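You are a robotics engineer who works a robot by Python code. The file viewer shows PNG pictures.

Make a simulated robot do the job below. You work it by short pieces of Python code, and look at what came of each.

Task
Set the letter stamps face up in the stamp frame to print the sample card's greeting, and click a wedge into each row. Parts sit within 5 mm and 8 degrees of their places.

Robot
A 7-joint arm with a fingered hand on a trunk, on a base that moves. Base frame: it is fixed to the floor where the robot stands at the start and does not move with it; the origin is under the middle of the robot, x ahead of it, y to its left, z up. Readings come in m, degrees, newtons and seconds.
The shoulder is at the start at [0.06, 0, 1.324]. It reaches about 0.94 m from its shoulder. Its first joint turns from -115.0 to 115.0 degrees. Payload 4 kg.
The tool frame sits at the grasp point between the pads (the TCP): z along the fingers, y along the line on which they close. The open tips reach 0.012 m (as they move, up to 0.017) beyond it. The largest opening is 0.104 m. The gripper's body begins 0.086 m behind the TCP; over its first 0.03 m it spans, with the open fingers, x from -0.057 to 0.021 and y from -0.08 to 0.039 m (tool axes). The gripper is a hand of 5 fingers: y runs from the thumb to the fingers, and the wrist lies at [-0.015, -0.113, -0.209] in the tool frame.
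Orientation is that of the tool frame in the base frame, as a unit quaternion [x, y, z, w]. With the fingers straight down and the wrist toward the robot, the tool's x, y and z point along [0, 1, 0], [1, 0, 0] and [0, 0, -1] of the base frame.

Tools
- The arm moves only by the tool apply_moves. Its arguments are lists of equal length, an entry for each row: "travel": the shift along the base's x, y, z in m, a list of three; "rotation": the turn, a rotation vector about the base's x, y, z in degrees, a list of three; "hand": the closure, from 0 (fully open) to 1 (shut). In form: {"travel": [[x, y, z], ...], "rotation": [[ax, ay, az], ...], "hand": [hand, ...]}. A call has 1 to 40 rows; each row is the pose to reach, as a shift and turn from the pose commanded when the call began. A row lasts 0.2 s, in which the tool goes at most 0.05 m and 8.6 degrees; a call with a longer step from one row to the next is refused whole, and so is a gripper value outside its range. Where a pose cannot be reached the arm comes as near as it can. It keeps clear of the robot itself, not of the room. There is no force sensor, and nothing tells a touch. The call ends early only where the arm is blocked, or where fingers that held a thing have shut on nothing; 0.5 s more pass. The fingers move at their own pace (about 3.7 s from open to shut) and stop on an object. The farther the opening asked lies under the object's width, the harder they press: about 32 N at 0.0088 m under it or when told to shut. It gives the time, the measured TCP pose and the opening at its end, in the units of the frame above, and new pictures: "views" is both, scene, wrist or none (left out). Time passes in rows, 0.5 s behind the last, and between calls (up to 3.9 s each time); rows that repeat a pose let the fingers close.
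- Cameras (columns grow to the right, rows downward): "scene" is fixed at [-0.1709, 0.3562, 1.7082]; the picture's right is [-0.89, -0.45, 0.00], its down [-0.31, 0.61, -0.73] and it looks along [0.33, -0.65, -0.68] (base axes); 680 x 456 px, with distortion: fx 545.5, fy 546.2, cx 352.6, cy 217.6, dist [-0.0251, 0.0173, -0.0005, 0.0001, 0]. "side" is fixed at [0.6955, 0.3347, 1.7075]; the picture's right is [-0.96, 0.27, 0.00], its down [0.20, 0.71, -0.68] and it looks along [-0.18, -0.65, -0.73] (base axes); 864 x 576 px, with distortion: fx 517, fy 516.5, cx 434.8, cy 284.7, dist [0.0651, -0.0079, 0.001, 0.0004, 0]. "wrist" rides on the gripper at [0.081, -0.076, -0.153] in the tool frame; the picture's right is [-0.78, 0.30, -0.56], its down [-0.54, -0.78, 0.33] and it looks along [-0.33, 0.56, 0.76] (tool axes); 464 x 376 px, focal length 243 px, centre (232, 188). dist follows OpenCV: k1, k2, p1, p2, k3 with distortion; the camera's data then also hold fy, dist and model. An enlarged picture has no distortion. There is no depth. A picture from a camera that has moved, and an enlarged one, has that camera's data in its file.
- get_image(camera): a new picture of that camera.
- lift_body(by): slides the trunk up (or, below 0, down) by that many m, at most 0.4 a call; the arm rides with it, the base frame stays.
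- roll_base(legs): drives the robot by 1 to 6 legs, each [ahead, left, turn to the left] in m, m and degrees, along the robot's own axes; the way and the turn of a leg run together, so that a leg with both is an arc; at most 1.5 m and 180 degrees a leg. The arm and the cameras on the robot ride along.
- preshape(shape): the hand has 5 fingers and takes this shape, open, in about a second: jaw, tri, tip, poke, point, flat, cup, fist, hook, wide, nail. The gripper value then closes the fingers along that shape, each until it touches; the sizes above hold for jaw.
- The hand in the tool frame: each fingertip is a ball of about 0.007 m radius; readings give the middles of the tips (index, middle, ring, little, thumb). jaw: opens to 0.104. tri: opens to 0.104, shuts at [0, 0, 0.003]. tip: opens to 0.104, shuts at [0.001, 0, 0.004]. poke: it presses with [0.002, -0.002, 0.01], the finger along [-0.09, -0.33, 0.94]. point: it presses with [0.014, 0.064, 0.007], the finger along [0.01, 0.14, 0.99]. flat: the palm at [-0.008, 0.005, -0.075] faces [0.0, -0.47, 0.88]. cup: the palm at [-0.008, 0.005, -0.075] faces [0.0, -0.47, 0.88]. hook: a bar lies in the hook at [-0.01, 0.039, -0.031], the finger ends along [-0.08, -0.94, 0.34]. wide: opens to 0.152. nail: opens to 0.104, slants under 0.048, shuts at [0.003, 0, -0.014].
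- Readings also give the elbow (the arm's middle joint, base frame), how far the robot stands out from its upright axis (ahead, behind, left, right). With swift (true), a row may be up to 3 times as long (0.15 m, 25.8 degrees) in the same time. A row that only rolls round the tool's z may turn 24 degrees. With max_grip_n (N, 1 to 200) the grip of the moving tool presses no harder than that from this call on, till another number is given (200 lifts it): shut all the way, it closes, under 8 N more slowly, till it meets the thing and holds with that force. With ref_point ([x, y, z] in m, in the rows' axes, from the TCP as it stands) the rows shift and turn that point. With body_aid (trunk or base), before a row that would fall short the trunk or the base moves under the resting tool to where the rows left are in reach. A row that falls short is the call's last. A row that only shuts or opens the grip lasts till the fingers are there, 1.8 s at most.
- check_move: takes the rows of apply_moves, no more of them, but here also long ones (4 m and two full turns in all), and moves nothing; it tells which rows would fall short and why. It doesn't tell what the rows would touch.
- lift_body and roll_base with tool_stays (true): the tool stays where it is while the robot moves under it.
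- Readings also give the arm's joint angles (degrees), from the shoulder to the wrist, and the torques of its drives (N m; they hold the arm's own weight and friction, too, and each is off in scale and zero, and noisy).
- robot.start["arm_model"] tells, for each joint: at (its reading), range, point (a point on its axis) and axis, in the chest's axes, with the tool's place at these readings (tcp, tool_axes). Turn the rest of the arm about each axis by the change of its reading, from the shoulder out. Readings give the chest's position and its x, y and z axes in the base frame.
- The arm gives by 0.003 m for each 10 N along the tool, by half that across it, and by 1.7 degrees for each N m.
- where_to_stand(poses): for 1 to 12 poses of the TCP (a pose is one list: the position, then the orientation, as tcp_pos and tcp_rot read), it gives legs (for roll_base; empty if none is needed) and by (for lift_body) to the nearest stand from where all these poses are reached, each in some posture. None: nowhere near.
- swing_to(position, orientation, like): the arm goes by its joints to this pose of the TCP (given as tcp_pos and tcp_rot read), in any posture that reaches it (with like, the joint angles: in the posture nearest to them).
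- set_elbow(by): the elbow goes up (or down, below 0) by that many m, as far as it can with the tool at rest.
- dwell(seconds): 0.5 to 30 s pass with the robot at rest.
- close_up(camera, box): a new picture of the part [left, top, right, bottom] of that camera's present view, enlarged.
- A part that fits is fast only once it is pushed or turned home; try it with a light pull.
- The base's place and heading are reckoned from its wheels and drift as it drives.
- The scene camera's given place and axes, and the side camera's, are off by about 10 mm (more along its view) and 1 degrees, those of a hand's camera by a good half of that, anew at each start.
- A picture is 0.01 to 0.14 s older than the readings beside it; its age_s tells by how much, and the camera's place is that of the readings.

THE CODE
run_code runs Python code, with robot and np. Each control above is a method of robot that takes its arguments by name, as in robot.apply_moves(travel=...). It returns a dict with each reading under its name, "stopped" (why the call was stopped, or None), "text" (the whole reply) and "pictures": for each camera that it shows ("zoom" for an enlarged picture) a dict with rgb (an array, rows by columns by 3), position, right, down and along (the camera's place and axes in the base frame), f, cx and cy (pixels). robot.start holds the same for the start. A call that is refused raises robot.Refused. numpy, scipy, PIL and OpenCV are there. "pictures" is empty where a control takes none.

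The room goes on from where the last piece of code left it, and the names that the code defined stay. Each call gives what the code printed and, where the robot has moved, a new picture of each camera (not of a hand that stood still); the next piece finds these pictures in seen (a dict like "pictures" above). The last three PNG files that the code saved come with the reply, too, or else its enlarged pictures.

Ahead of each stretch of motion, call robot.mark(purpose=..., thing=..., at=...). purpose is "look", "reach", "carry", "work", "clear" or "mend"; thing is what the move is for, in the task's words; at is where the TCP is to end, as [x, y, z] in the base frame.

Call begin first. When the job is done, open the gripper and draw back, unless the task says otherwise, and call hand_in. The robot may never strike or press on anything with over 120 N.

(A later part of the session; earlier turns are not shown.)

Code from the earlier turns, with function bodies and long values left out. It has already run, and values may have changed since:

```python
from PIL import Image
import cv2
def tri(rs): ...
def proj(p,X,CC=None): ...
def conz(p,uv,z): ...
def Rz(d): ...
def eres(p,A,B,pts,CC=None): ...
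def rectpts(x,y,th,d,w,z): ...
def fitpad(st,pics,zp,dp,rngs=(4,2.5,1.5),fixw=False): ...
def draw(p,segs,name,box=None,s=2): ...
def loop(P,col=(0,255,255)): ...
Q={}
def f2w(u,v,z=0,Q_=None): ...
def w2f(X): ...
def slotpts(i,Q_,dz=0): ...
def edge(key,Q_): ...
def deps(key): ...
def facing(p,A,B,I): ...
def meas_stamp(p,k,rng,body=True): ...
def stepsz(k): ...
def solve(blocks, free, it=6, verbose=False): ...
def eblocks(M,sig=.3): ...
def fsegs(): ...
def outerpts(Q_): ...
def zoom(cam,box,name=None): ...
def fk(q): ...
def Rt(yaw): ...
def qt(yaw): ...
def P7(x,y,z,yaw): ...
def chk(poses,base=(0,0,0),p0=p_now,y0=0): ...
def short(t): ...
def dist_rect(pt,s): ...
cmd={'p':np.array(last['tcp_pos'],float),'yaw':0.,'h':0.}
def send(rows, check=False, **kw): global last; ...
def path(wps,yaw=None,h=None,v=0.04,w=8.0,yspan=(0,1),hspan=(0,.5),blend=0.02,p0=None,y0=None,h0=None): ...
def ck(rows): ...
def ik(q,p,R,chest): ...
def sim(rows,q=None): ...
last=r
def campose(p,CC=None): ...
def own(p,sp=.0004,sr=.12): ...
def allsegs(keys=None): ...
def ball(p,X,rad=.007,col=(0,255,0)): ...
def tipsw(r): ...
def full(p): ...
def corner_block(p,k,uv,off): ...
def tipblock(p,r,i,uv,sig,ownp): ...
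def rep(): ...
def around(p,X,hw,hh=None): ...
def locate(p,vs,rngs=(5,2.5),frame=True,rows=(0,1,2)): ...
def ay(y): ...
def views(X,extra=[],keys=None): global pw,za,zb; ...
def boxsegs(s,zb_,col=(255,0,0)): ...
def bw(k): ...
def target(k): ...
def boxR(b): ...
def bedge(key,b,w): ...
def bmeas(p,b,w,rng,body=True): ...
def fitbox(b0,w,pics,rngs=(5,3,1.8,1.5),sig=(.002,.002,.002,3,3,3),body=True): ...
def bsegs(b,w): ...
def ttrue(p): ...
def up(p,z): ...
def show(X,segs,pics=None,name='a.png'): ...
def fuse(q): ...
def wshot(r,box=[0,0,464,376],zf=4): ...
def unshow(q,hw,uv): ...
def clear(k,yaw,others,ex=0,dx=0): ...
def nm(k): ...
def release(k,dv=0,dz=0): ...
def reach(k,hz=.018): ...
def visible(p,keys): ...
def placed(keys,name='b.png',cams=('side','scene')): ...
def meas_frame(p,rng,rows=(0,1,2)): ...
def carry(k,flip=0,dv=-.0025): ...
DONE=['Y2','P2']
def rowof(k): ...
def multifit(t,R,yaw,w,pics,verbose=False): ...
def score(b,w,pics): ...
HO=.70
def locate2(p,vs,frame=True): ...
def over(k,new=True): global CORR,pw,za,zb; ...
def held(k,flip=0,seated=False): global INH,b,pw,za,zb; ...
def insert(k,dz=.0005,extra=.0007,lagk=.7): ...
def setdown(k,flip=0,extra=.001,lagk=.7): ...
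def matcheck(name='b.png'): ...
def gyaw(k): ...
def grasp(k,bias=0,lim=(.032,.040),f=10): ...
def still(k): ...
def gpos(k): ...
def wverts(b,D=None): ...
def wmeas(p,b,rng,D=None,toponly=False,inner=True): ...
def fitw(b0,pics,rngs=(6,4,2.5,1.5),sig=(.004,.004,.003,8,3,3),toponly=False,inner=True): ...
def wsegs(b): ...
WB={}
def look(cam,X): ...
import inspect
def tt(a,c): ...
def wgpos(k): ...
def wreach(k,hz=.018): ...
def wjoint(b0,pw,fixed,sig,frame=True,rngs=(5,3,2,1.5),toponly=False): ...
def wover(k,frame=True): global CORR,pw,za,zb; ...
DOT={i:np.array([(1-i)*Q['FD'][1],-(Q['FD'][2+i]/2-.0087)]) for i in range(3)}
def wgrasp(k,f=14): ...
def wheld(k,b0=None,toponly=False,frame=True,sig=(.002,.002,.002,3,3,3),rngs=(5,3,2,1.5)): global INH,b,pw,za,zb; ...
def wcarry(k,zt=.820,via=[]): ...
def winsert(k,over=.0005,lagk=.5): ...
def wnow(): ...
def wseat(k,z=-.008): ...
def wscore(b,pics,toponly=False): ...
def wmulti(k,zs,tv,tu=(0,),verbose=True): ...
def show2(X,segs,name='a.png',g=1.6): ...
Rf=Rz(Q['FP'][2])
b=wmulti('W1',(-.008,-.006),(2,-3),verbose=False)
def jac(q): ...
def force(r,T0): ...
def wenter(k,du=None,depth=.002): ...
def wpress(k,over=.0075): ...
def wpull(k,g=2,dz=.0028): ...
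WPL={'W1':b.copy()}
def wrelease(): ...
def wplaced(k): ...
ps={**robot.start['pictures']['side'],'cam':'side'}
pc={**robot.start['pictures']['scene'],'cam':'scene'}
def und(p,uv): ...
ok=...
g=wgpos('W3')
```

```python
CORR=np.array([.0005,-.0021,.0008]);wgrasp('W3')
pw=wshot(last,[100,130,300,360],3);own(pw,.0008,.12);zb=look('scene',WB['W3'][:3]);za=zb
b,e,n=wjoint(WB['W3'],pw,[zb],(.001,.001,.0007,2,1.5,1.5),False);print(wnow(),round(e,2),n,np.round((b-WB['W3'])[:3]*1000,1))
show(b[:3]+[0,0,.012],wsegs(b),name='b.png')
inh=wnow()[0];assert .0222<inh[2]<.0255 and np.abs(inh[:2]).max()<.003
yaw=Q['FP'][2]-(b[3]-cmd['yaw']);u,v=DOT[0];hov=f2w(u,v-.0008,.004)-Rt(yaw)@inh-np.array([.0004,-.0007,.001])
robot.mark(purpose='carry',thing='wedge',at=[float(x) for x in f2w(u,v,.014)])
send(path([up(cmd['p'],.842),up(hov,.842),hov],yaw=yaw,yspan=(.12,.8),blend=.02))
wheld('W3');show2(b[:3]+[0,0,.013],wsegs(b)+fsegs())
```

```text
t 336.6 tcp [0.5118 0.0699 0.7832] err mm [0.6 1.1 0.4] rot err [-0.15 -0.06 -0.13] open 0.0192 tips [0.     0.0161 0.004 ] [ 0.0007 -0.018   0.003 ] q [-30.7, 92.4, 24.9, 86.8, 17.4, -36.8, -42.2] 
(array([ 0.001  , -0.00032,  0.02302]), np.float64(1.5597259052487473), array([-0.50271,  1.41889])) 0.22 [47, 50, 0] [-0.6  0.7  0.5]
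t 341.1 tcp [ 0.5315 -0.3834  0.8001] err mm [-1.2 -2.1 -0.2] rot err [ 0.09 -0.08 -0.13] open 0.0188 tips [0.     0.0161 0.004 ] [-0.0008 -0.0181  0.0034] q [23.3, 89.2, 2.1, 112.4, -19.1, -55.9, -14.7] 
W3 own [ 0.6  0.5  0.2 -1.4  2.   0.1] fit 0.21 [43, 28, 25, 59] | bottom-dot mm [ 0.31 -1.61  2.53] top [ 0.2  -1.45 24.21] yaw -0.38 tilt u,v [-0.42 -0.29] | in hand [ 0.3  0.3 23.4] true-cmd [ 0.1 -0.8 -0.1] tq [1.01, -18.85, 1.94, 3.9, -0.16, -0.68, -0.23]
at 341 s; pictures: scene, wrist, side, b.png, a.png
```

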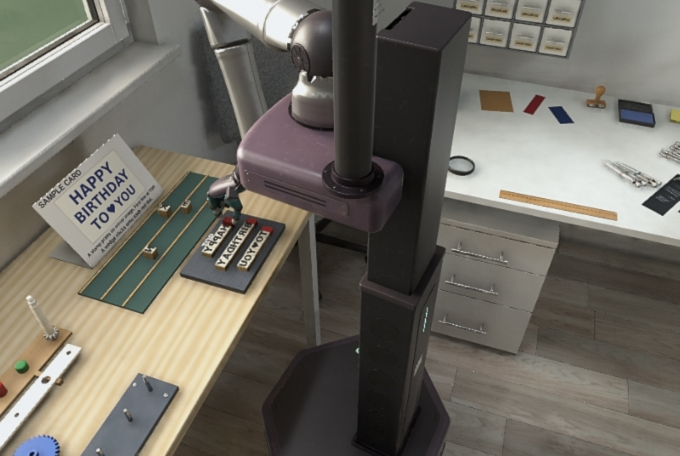

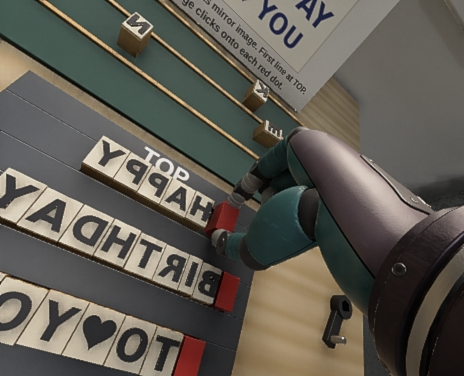

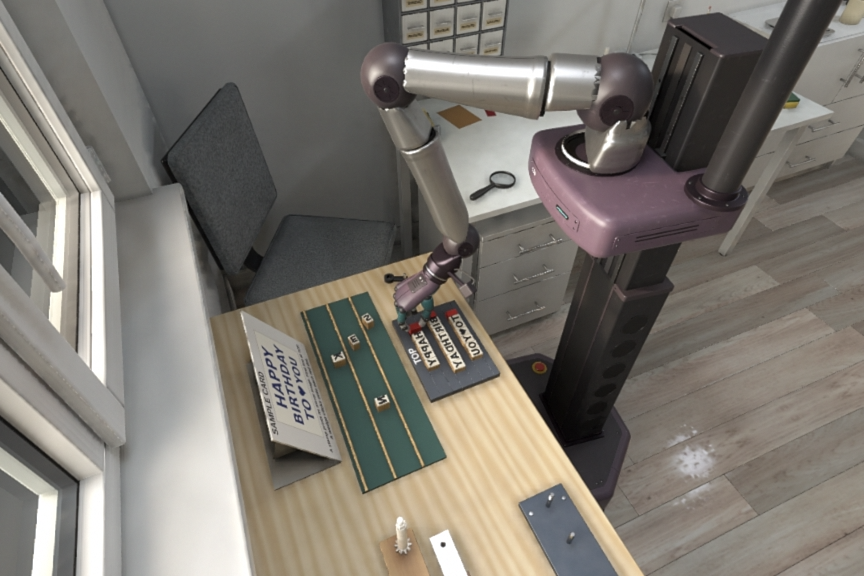

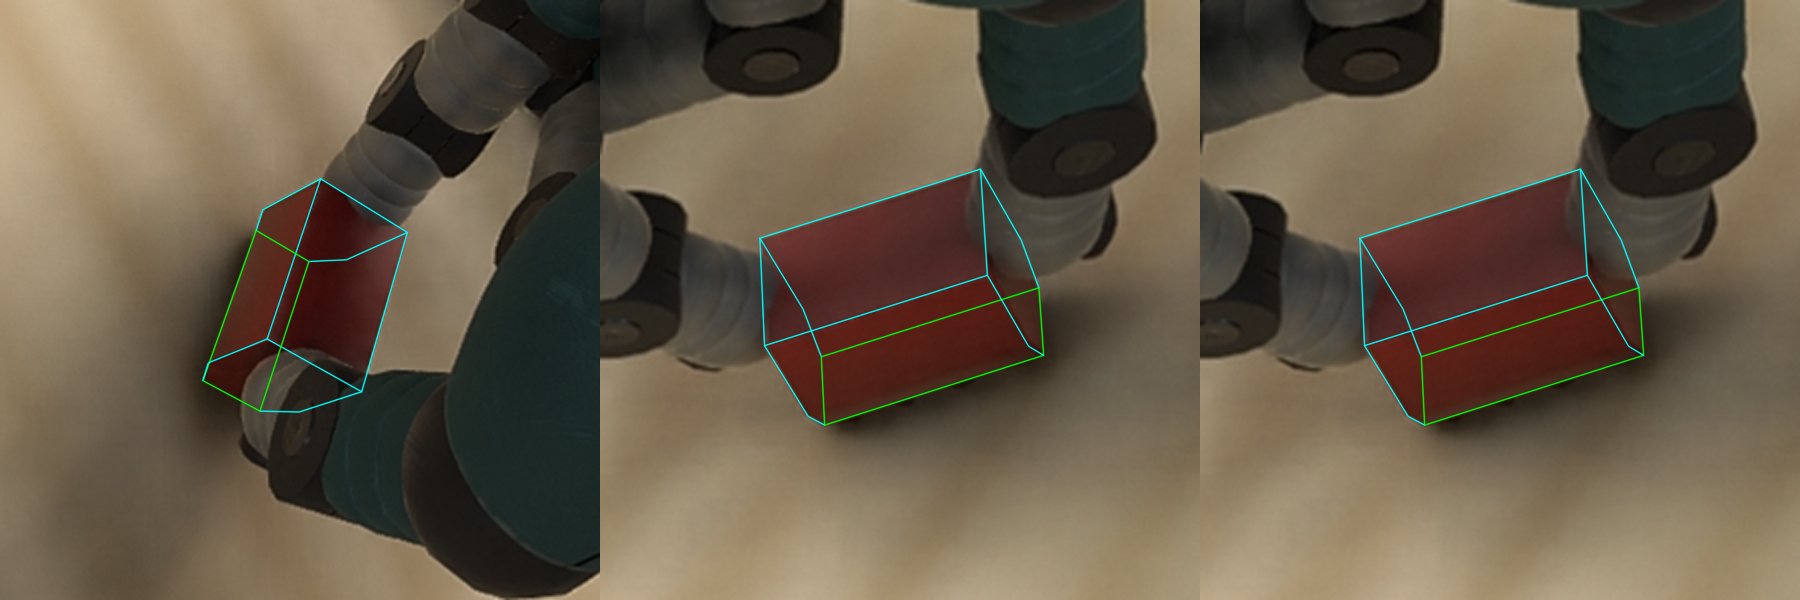

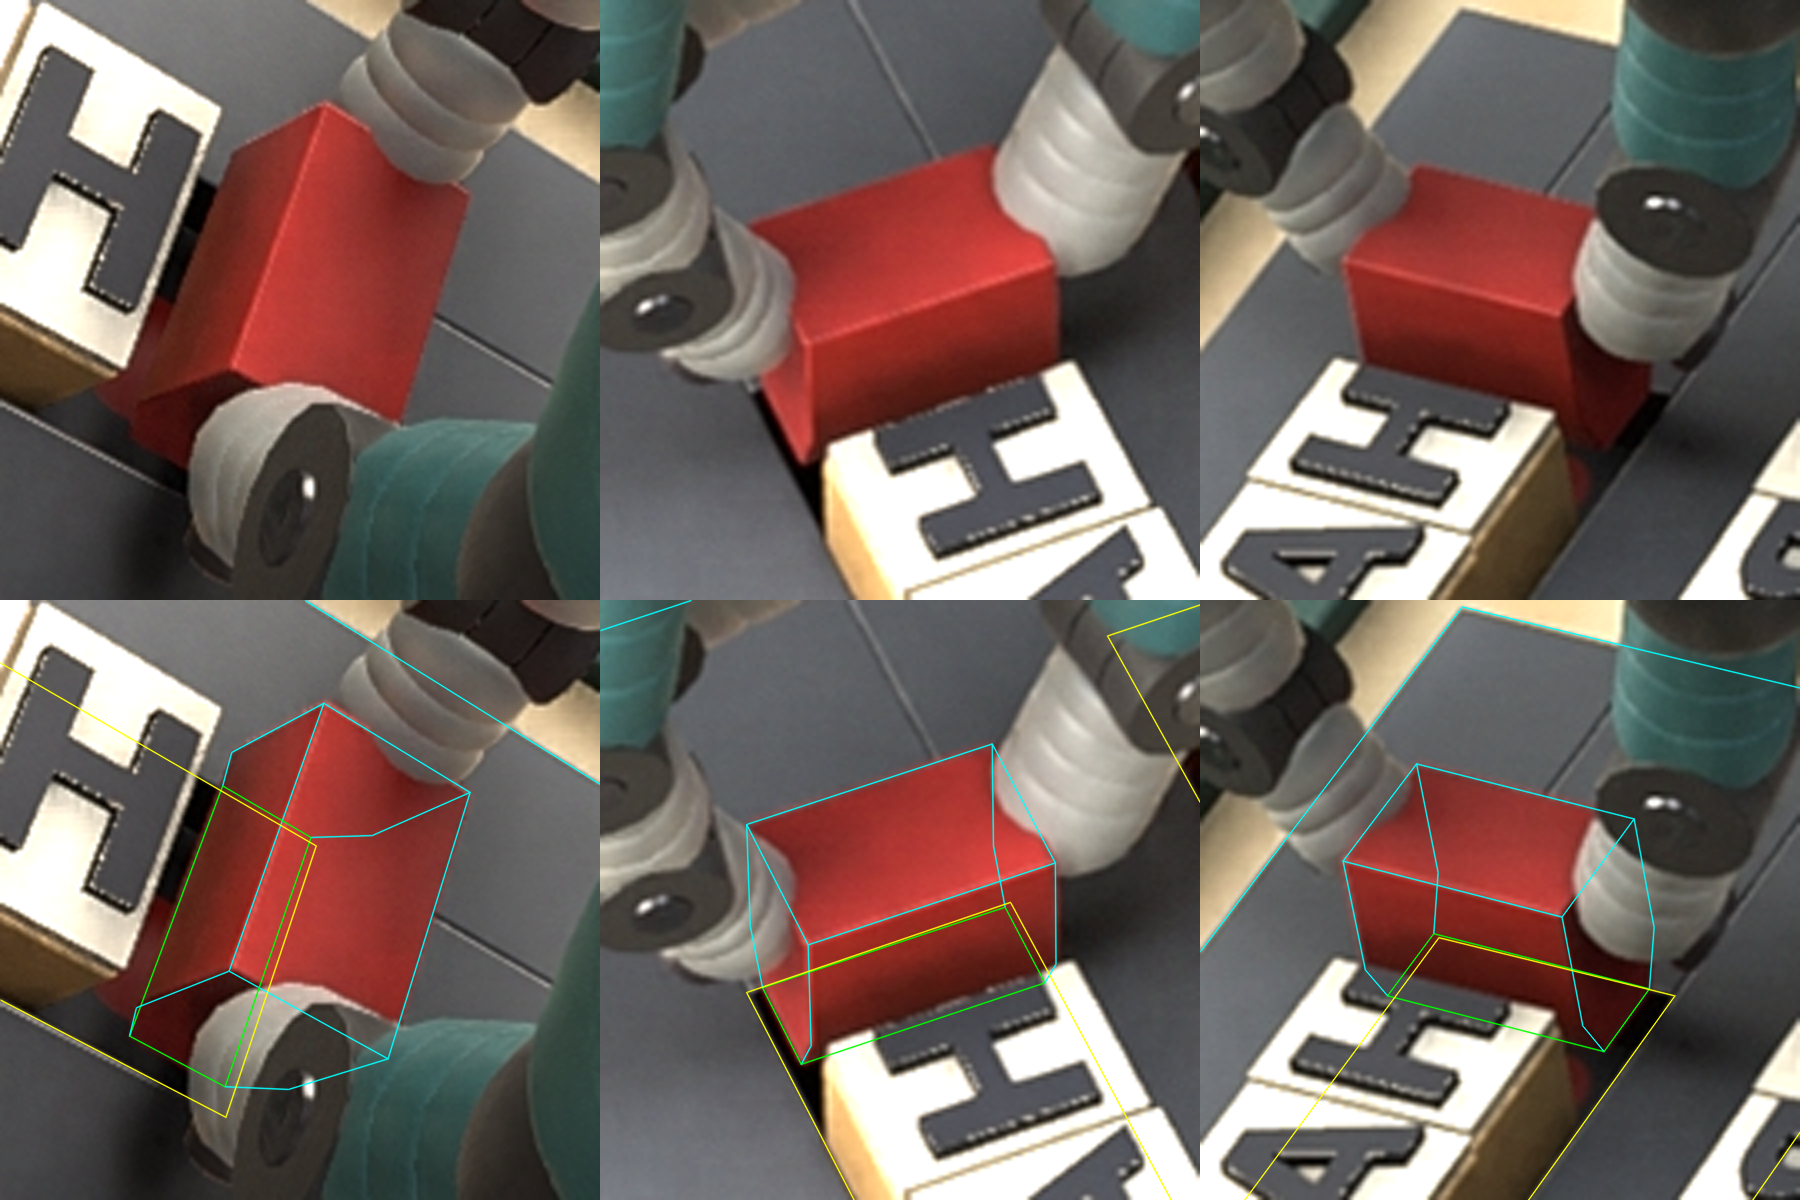

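```python
TF=np.array([1.0,-19.3,1.8,4.1,-.16,-.64,-.2])
exec(inspect.getsource(wenter).replace("wheld(k,wseat(k,-.001))","wheld(k,wseat(k,-.002),toponly=True,sig=(.002,.002,.002,2,1,2),rngs=(4,3,2,1.5))"))
if wenter('W3',du=-.00045): wpress('W3')
```

```text
t 342.2 tcp [ 0.5334 -0.3785  0.794 ] err mm [ 1.4  1.  -0.4] rot err [ 0.09 -0.08  0.04] open 0.0188 tips [0.     0.0161 0.004 ] [-0.0008 -0.0181  0.0034] q [22.9, 90.1, 2.4, 111.7, -18.6, -56.2, -14.9] 
W3 own [-0.7  0.   0.4 -0.7  2.2 -0.6] fit 0.12 [28, 21, 19, 62] | bottom-dot mm [ 0.33  1.54 -2.74] top [ 0.6   1.94 18.93] yaw -0.93 tilt u,v [-1.06  0.7 ] | in hand [-0.1  0.2 23.4] true-cmd [0.5 0.9 0.5] tq [1.58, -19.06, 1.18, 4.06, -0.27, -0.64, -0.15]
force [-0.7 -0.1  1.3]
t 343.6 tcp [ 0.5318 -0.3807  0.7874] err mm [-0.1  0.4  7.7] rot err [ 0.17 -0.15  0.02] open 0.0191 tips [0.     0.0161 0.004 ] [ 0.0003 -0.0183  0.0026] q [23.2, 91.4, 1.9, 109.9, -20.0, -55.8, -14.6] 
W3 own [-0.1 -0.1 -0.1  0.2  1.4 -0.8] fit 0.07 [27, 22, 16, 54] | bottom-dot mm [-0.02 -0.27 -9.57] top [ 0.06  0.09 12.11] yaw -0.22 tilt u,v [-0.96  0.21] | in hand [ 0.   0.  22.7] true-cmd [0.6 0.5 7.6] tq [1.06, -12.27, 0.47, 0.91, 0.46, 1.58, -0.39]
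force [  4.1   0.6 -28.3]
at 344 s; pictures: scene, wrist, side, a.png
```

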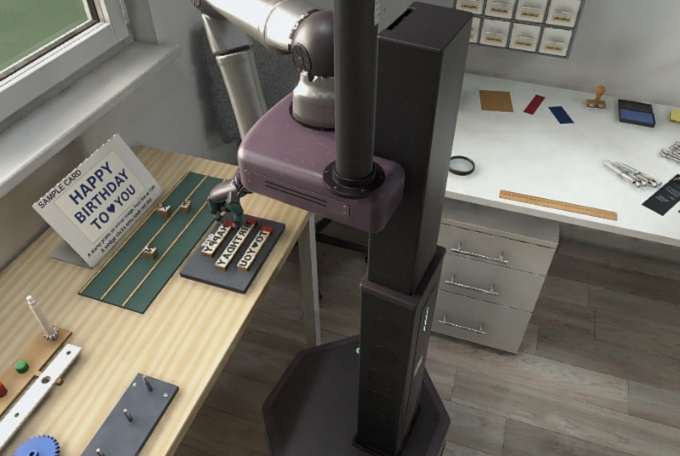

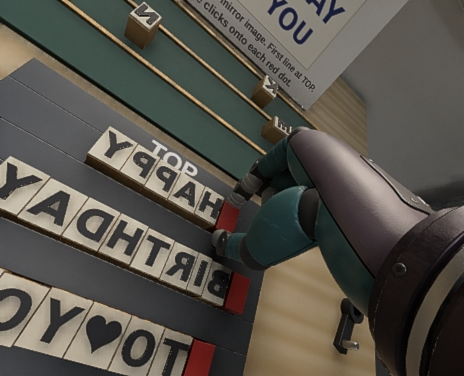

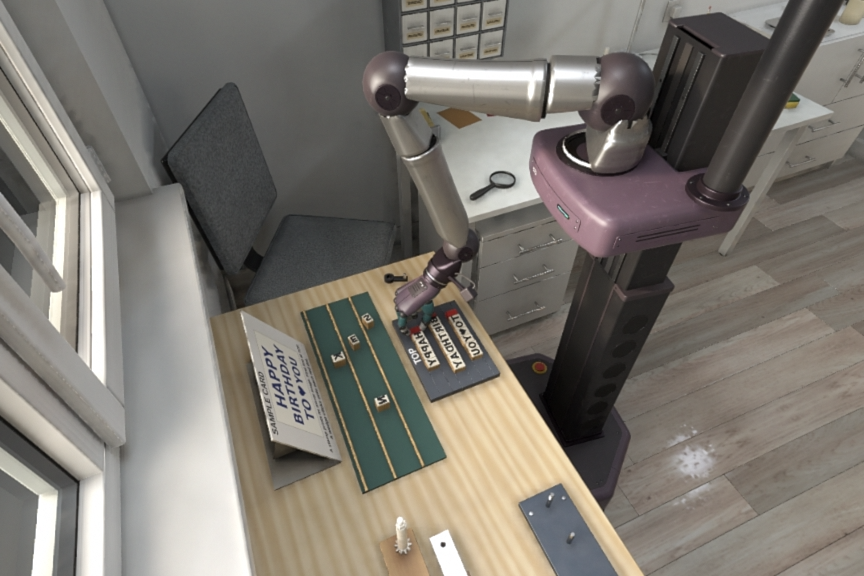

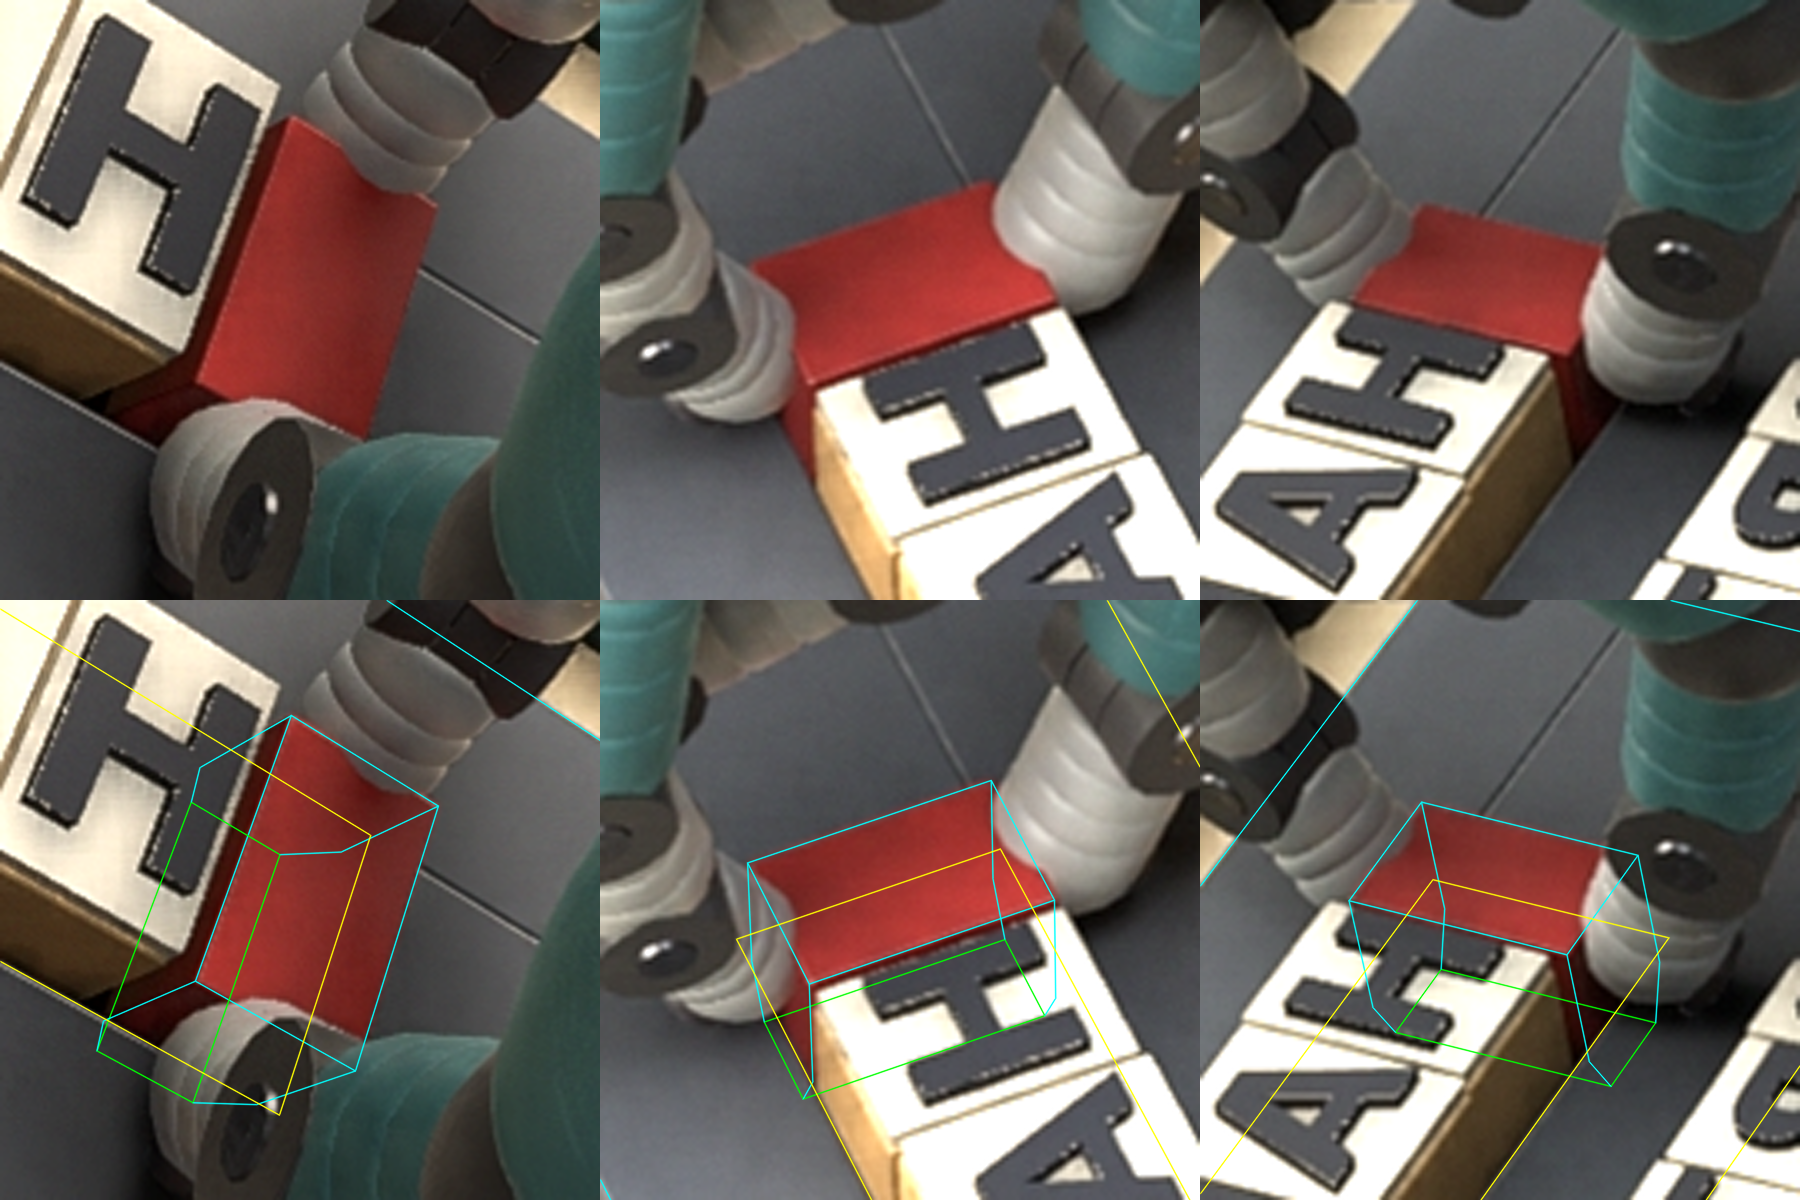

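```python
wpull('W3',dz=.0034)
```

```text
t 344.7 tcp [ 0.5317 -0.381   0.7879] err mm [-0.2  0.1  1.7] rot err [0.16 0.01 0.02] open 0.0195 tips [0.0005 0.0169 0.0044] [ 0.     -0.0195  0.0032] q [23.2, 91.1, 1.9, 110.3, -20.1, -55.7, -14.6] 
W3 own [-0.  -0.1  0.6 -0.5  2.  -0.7] fit 0.09 [32, 21, 18, 55] | bottom-dot mm [-0.14 -0.09 -9.33] top [-0.1   0.24 12.35] yaw -0.2 tilt u,v [-0.86  0.1 ] | in hand [ 0.4  0.1 23. ] true-cmd [0.5 0.3 1.7] tq [1.41, -17.71, 0.6, 3.22, 0.13, -0.27, -0.29]
force [ 0.6 -1.1 -5.4]
t 345.8 tcp [ 0.532  -0.3811  0.7901] err mm [ 0.1  0.  -0.5] rot err [ 0.08  0.09 -0.06] open 0.0195 tips [0.0002 0.018  0.005 ] [ 0.0001 -0.0187  0.0024] q [23.2, 90.7, 1.8, 110.8, -20.0, -55.8, -14.7] 
W3 own [-0.1 -0.2  0.4 -1.2  2.2 -0.2] fit 0.09 [30, 22, 19, 55] | bottom-dot mm [-0.42 -0.01 -9.24] top [-0.01  0.33 12.43] yaw -0.7 tilt u,v [-0.91  1.07] | in hand [ 0.9  0.6 25.1] true-cmd [-0.1 -0.1 -0.4] tq [1.46, -21.22, 0.33, 4.95, 0.05, -0.59, -0.19]
force [-2.9 -2.   5.4]
at 346 s; pictures: scene, wrist, side, a.png
```

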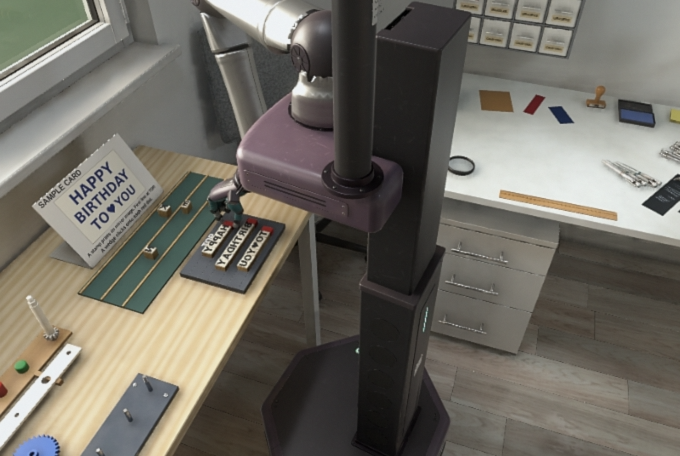

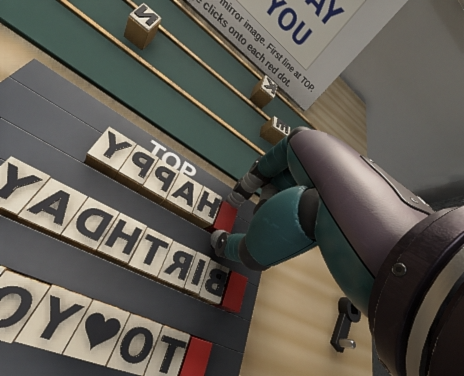

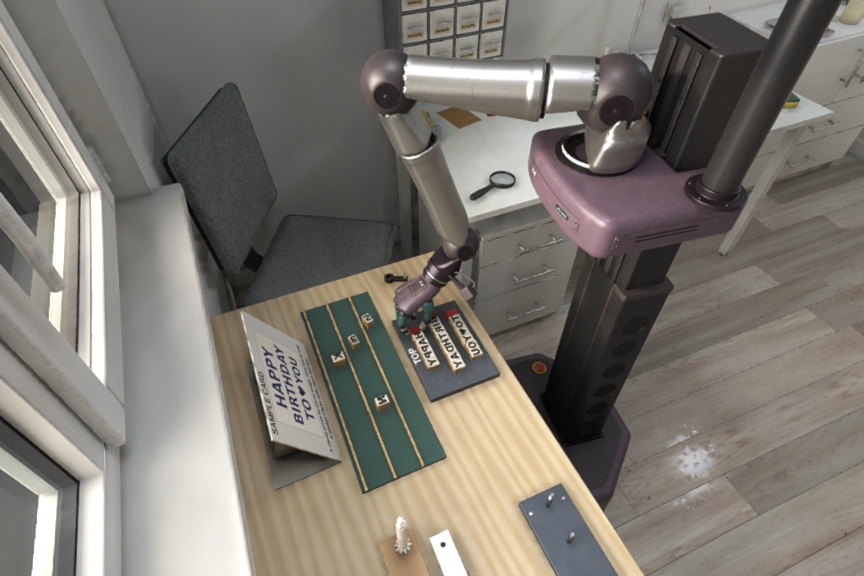

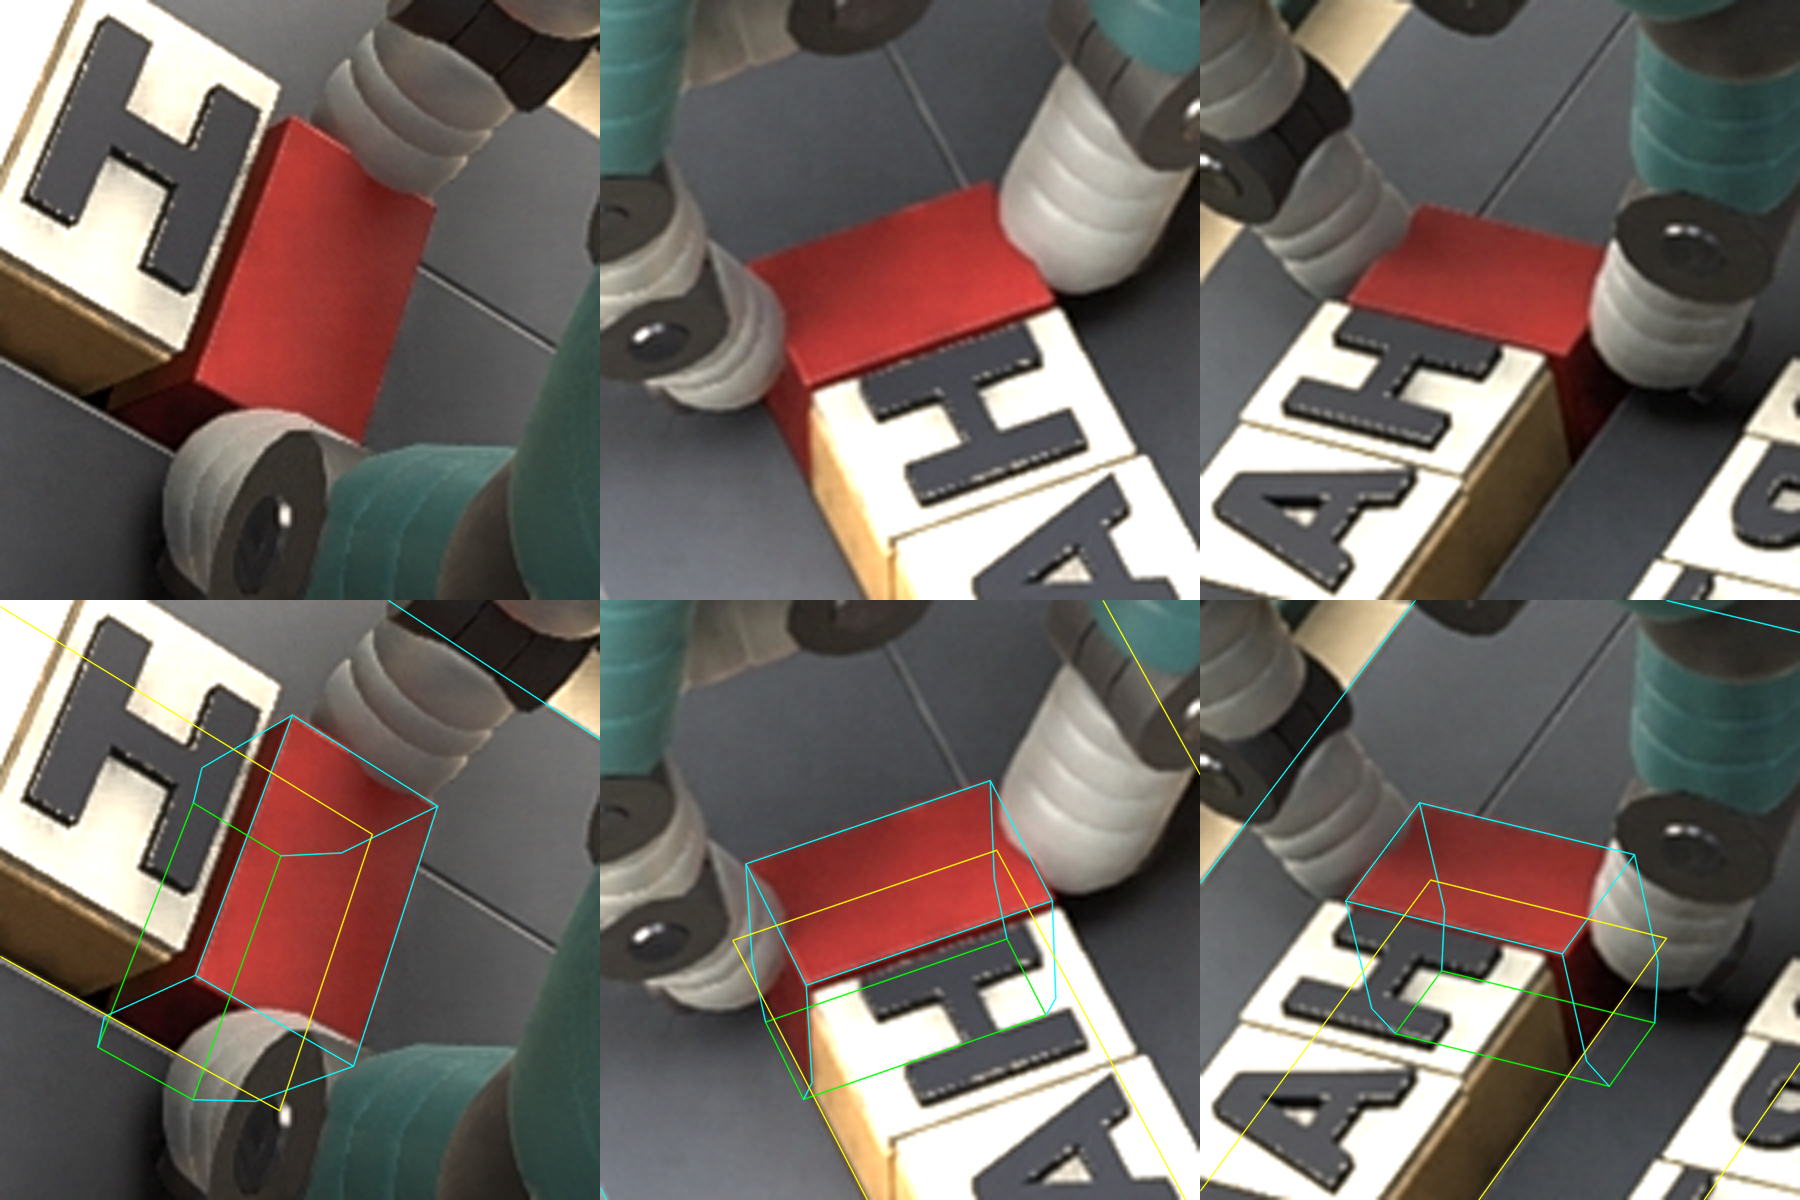

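```python
WPL['W3']=b.copy();wrelease()
e_=np.array([.51,-.43,.93]);robot.mark(purpose='clear',thing='stamp frame',at=[float(x) for x in e_])
send(path([up(cmd['p'],.845),e_],h=0,hspan=(.22,.9),blend=.025))
for k in WPL: wplaced(k)
placed(DONE)
print(len(DONE))
q=look('side',f2w(0,0,.01))
uu,vv=np.meshgrid(np.linspace(.09,-.08,425),np.linspace(.115,-.115,575),indexing='ij')
P=np.array([f2w(0,0,.015)])+np.c_[uu.ravel(),vv.ravel(),0*uu.ravel()]@Rf.T
U_=(proj(q,P)-.5).astype(np.float32).reshape(425,575,2);im=cv2.remap(q['rgb'],U_[...,0],U_[...,1],cv2.INTER_CUBIC)
card=robot.close_up(camera='scene',box=[10,125,235,275])['pictures']['zoom']['rgb']
Image.fromarray(np.hstack([im,im[:,::-1],cv2.resize(card,(635,425))])).save('a.png')
now={c:robot.get_image(camera=c)['pictures'][c]['rgb'] for c in ('side','scene')}
Image.fromarray(np.vstack([np.hstack([cv2.resize(i,(864,576)) for i in (robot.start['pictures'][c]['rgb'],now[c])]) for c in now])).save('c.png')
```

```text
t 347.3 tcp [ 0.5323 -0.3824  0.7913] err mm [ 0.4 -1.3  0.7] rot err [ 0.08  0.09 -0.06] open 0.0314 tips [-0.0006  0.0229  0.0035] [ 0.0004 -0.024   0.0028] q [23.2, 90.6, 1.8, 110.9, -20.0, -55.7, -14.7] 
t 349.5 tcp [ 0.5102 -0.4292  0.9305] err mm [0.2 0.8 0.5] rot err [ 0.16  0.01 -0.06] open 0.0987 tips [0.0005 0.0585 0.0015] [-0.0001 -0.0593  0.0027] q [31.5, 65.2, -2.1, 130.2, -32.2, -50.6, -10.7] 
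W1 top-dot [-0.14  0.02 12.13] yaw 0.2 0.09 53
W2 top-dot [-0.1   0.16 12.28] yaw 0.7 0.12 50
W3 top-dot [-0.07  0.21 12.35] yaw -0.32 0.11 53
  Y2 off mm [0.4 0.4 0. ] yaw 0.1 tilt [0.5 0.1] 0.16 63
  P2 off mm [0.3 1.1 0. ] yaw 0.4 tilt [1.4 0.1] 0.11 53
  P1 off mm [-0.2  1.  -0. ] yaw 0.2 tilt [0.3 0.1] 0.1 52
  A1 off mm [-0.2  1.2 -0. ] yaw -0.1 tilt [0.2 0.1] 0.06 67
  H1 off mm [ 0.4  1.  -0. ] yaw -0.2 tilt [-0.3 -0.1] 0.14 56
  Y1 off mm [0.5 0.3 0.1] yaw -0.2 tilt [0.3 0.1] 0.22 72
  A2 off mm [-0.1  0.7  0.1] yaw -0.0 tilt [ 0.5 -0. ] 0.21 72
  D off mm [0.  0.8 0. ] yaw 0.1 tilt [ 0.3 -0.1] 0.1 60
  H2 off mm [0.2 1.  0. ] yaw 0.3 tilt [ 0.3 -0. ] 0.12 58
  T2 off mm [-0.4  1.2  0. ] yaw 1.0 tilt [ 0.4 -0. ] 0.08 62
  R off mm [-0.5  1.6  0. ] yaw 1.0 tilt [0.7 0.1] 0.09 49
  I off mm [0.1 2.1 0. ] yaw 1.0 tilt [1.2 0.2] 0.05 52
  B off mm [-0.7  1.6 -0. ] yaw 0.8 tilt [-0.1  0. ] 0.11 60
  U off mm [0.5 0.4 0.1] yaw -0.0 tilt [0.3 0. ] 0.14 60
  O1 off mm [-0.5  0.5  0.1] yaw -0.1 tilt [0.2 0.1] 0.18 66
  Y3 off mm [0.4 0.9 0.1] yaw -0.2 tilt [0.4 0.1] 0.17 68
  HE off mm [0.4 1.2 0.1] yaw 0.0 tilt [0.7 0.1] 0.16 66
  O2 off mm [0.3 1.3 0. ] yaw 0.3 tilt [0.4 0.1] 0.1 61
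  T1 off mm [0.2 1.3 0. ] yaw 0.5 tilt [0.3 0. ] 0.06 61
19
at 350 s; pictures: scene, wrist, side, b.png, a.png, c.png
```

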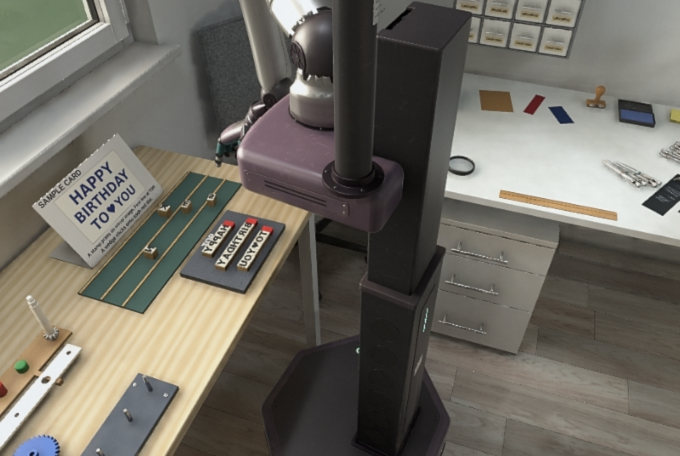

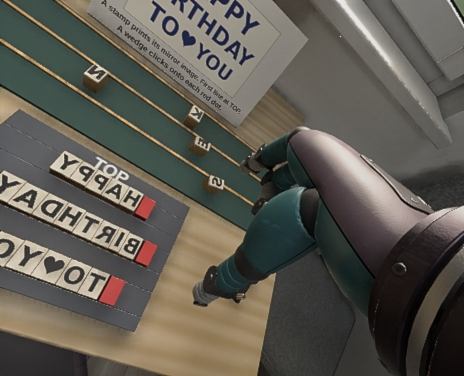

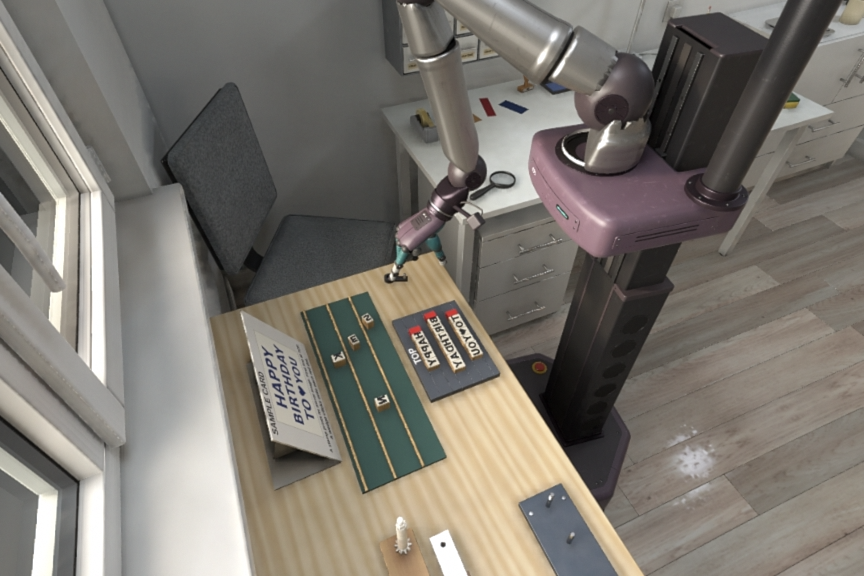

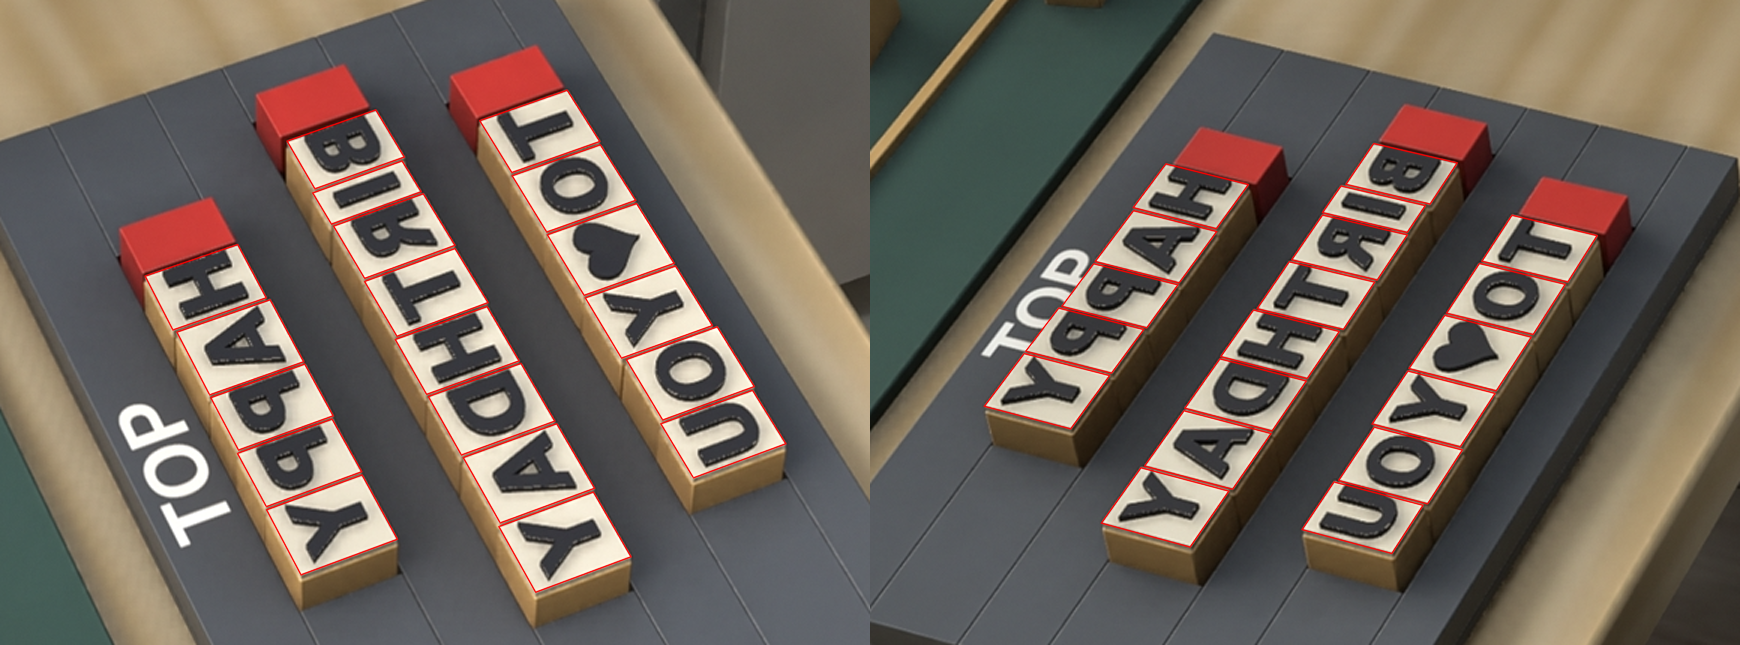

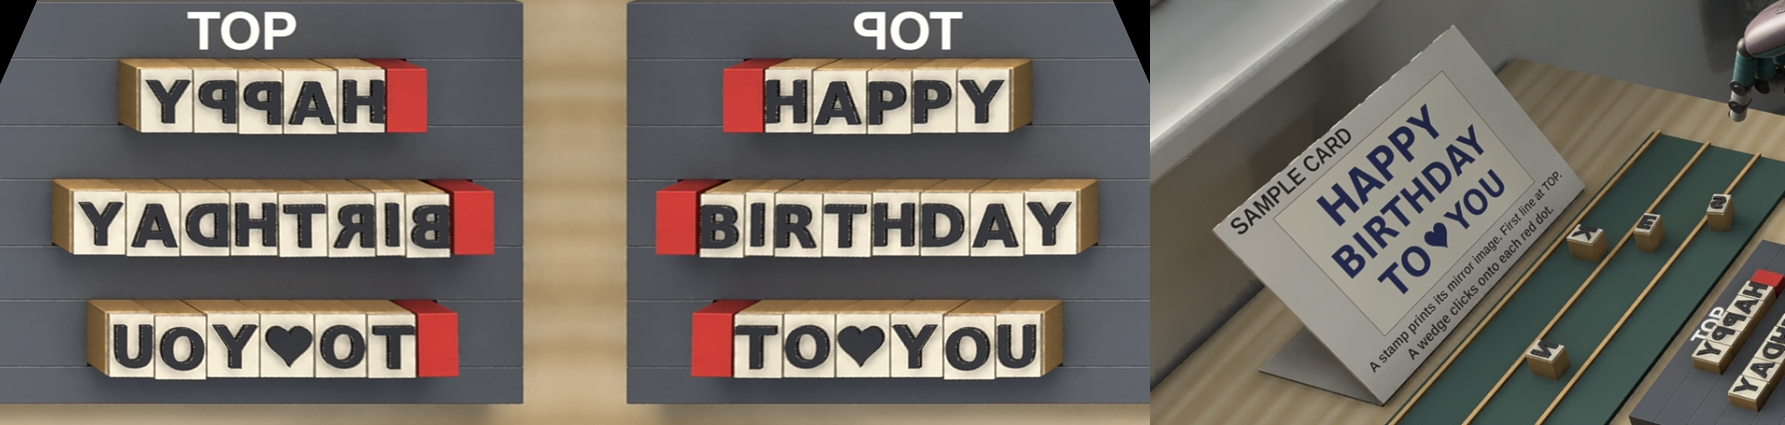

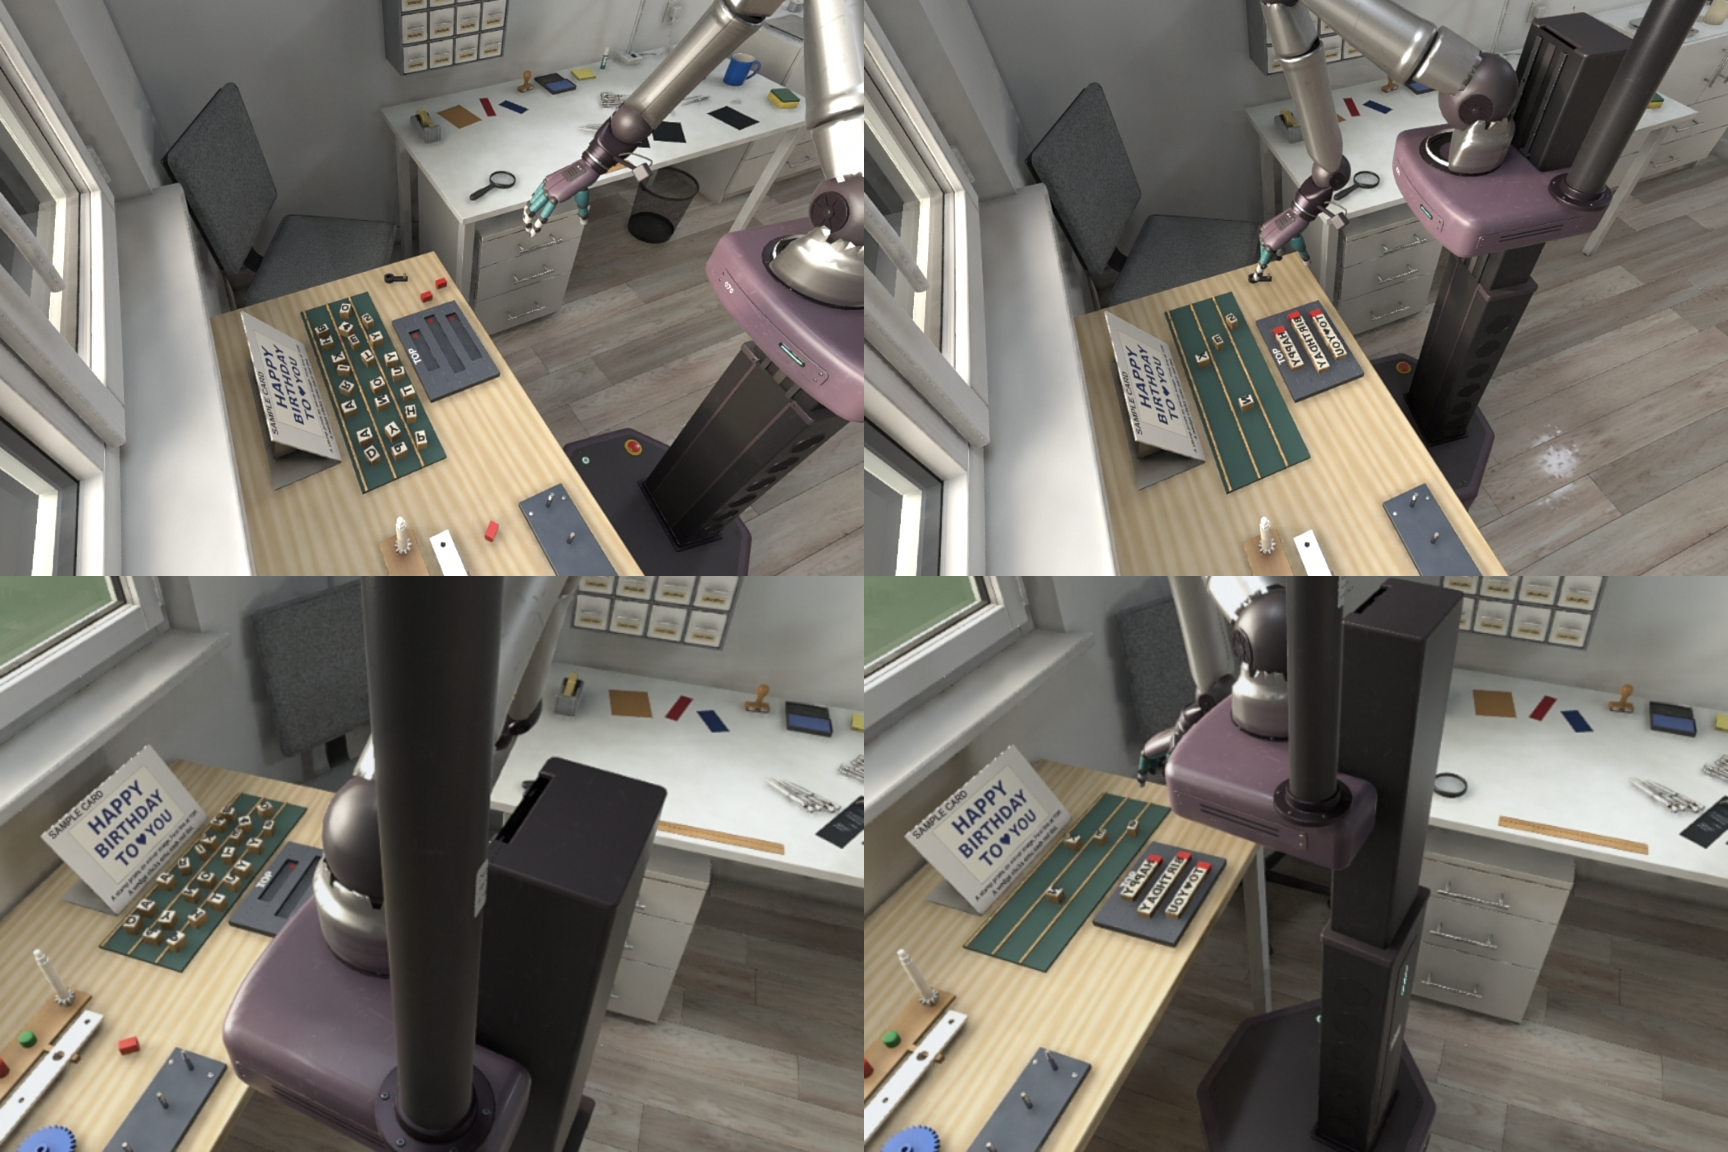

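Request:
hand_in()

```text
Handed in.
```

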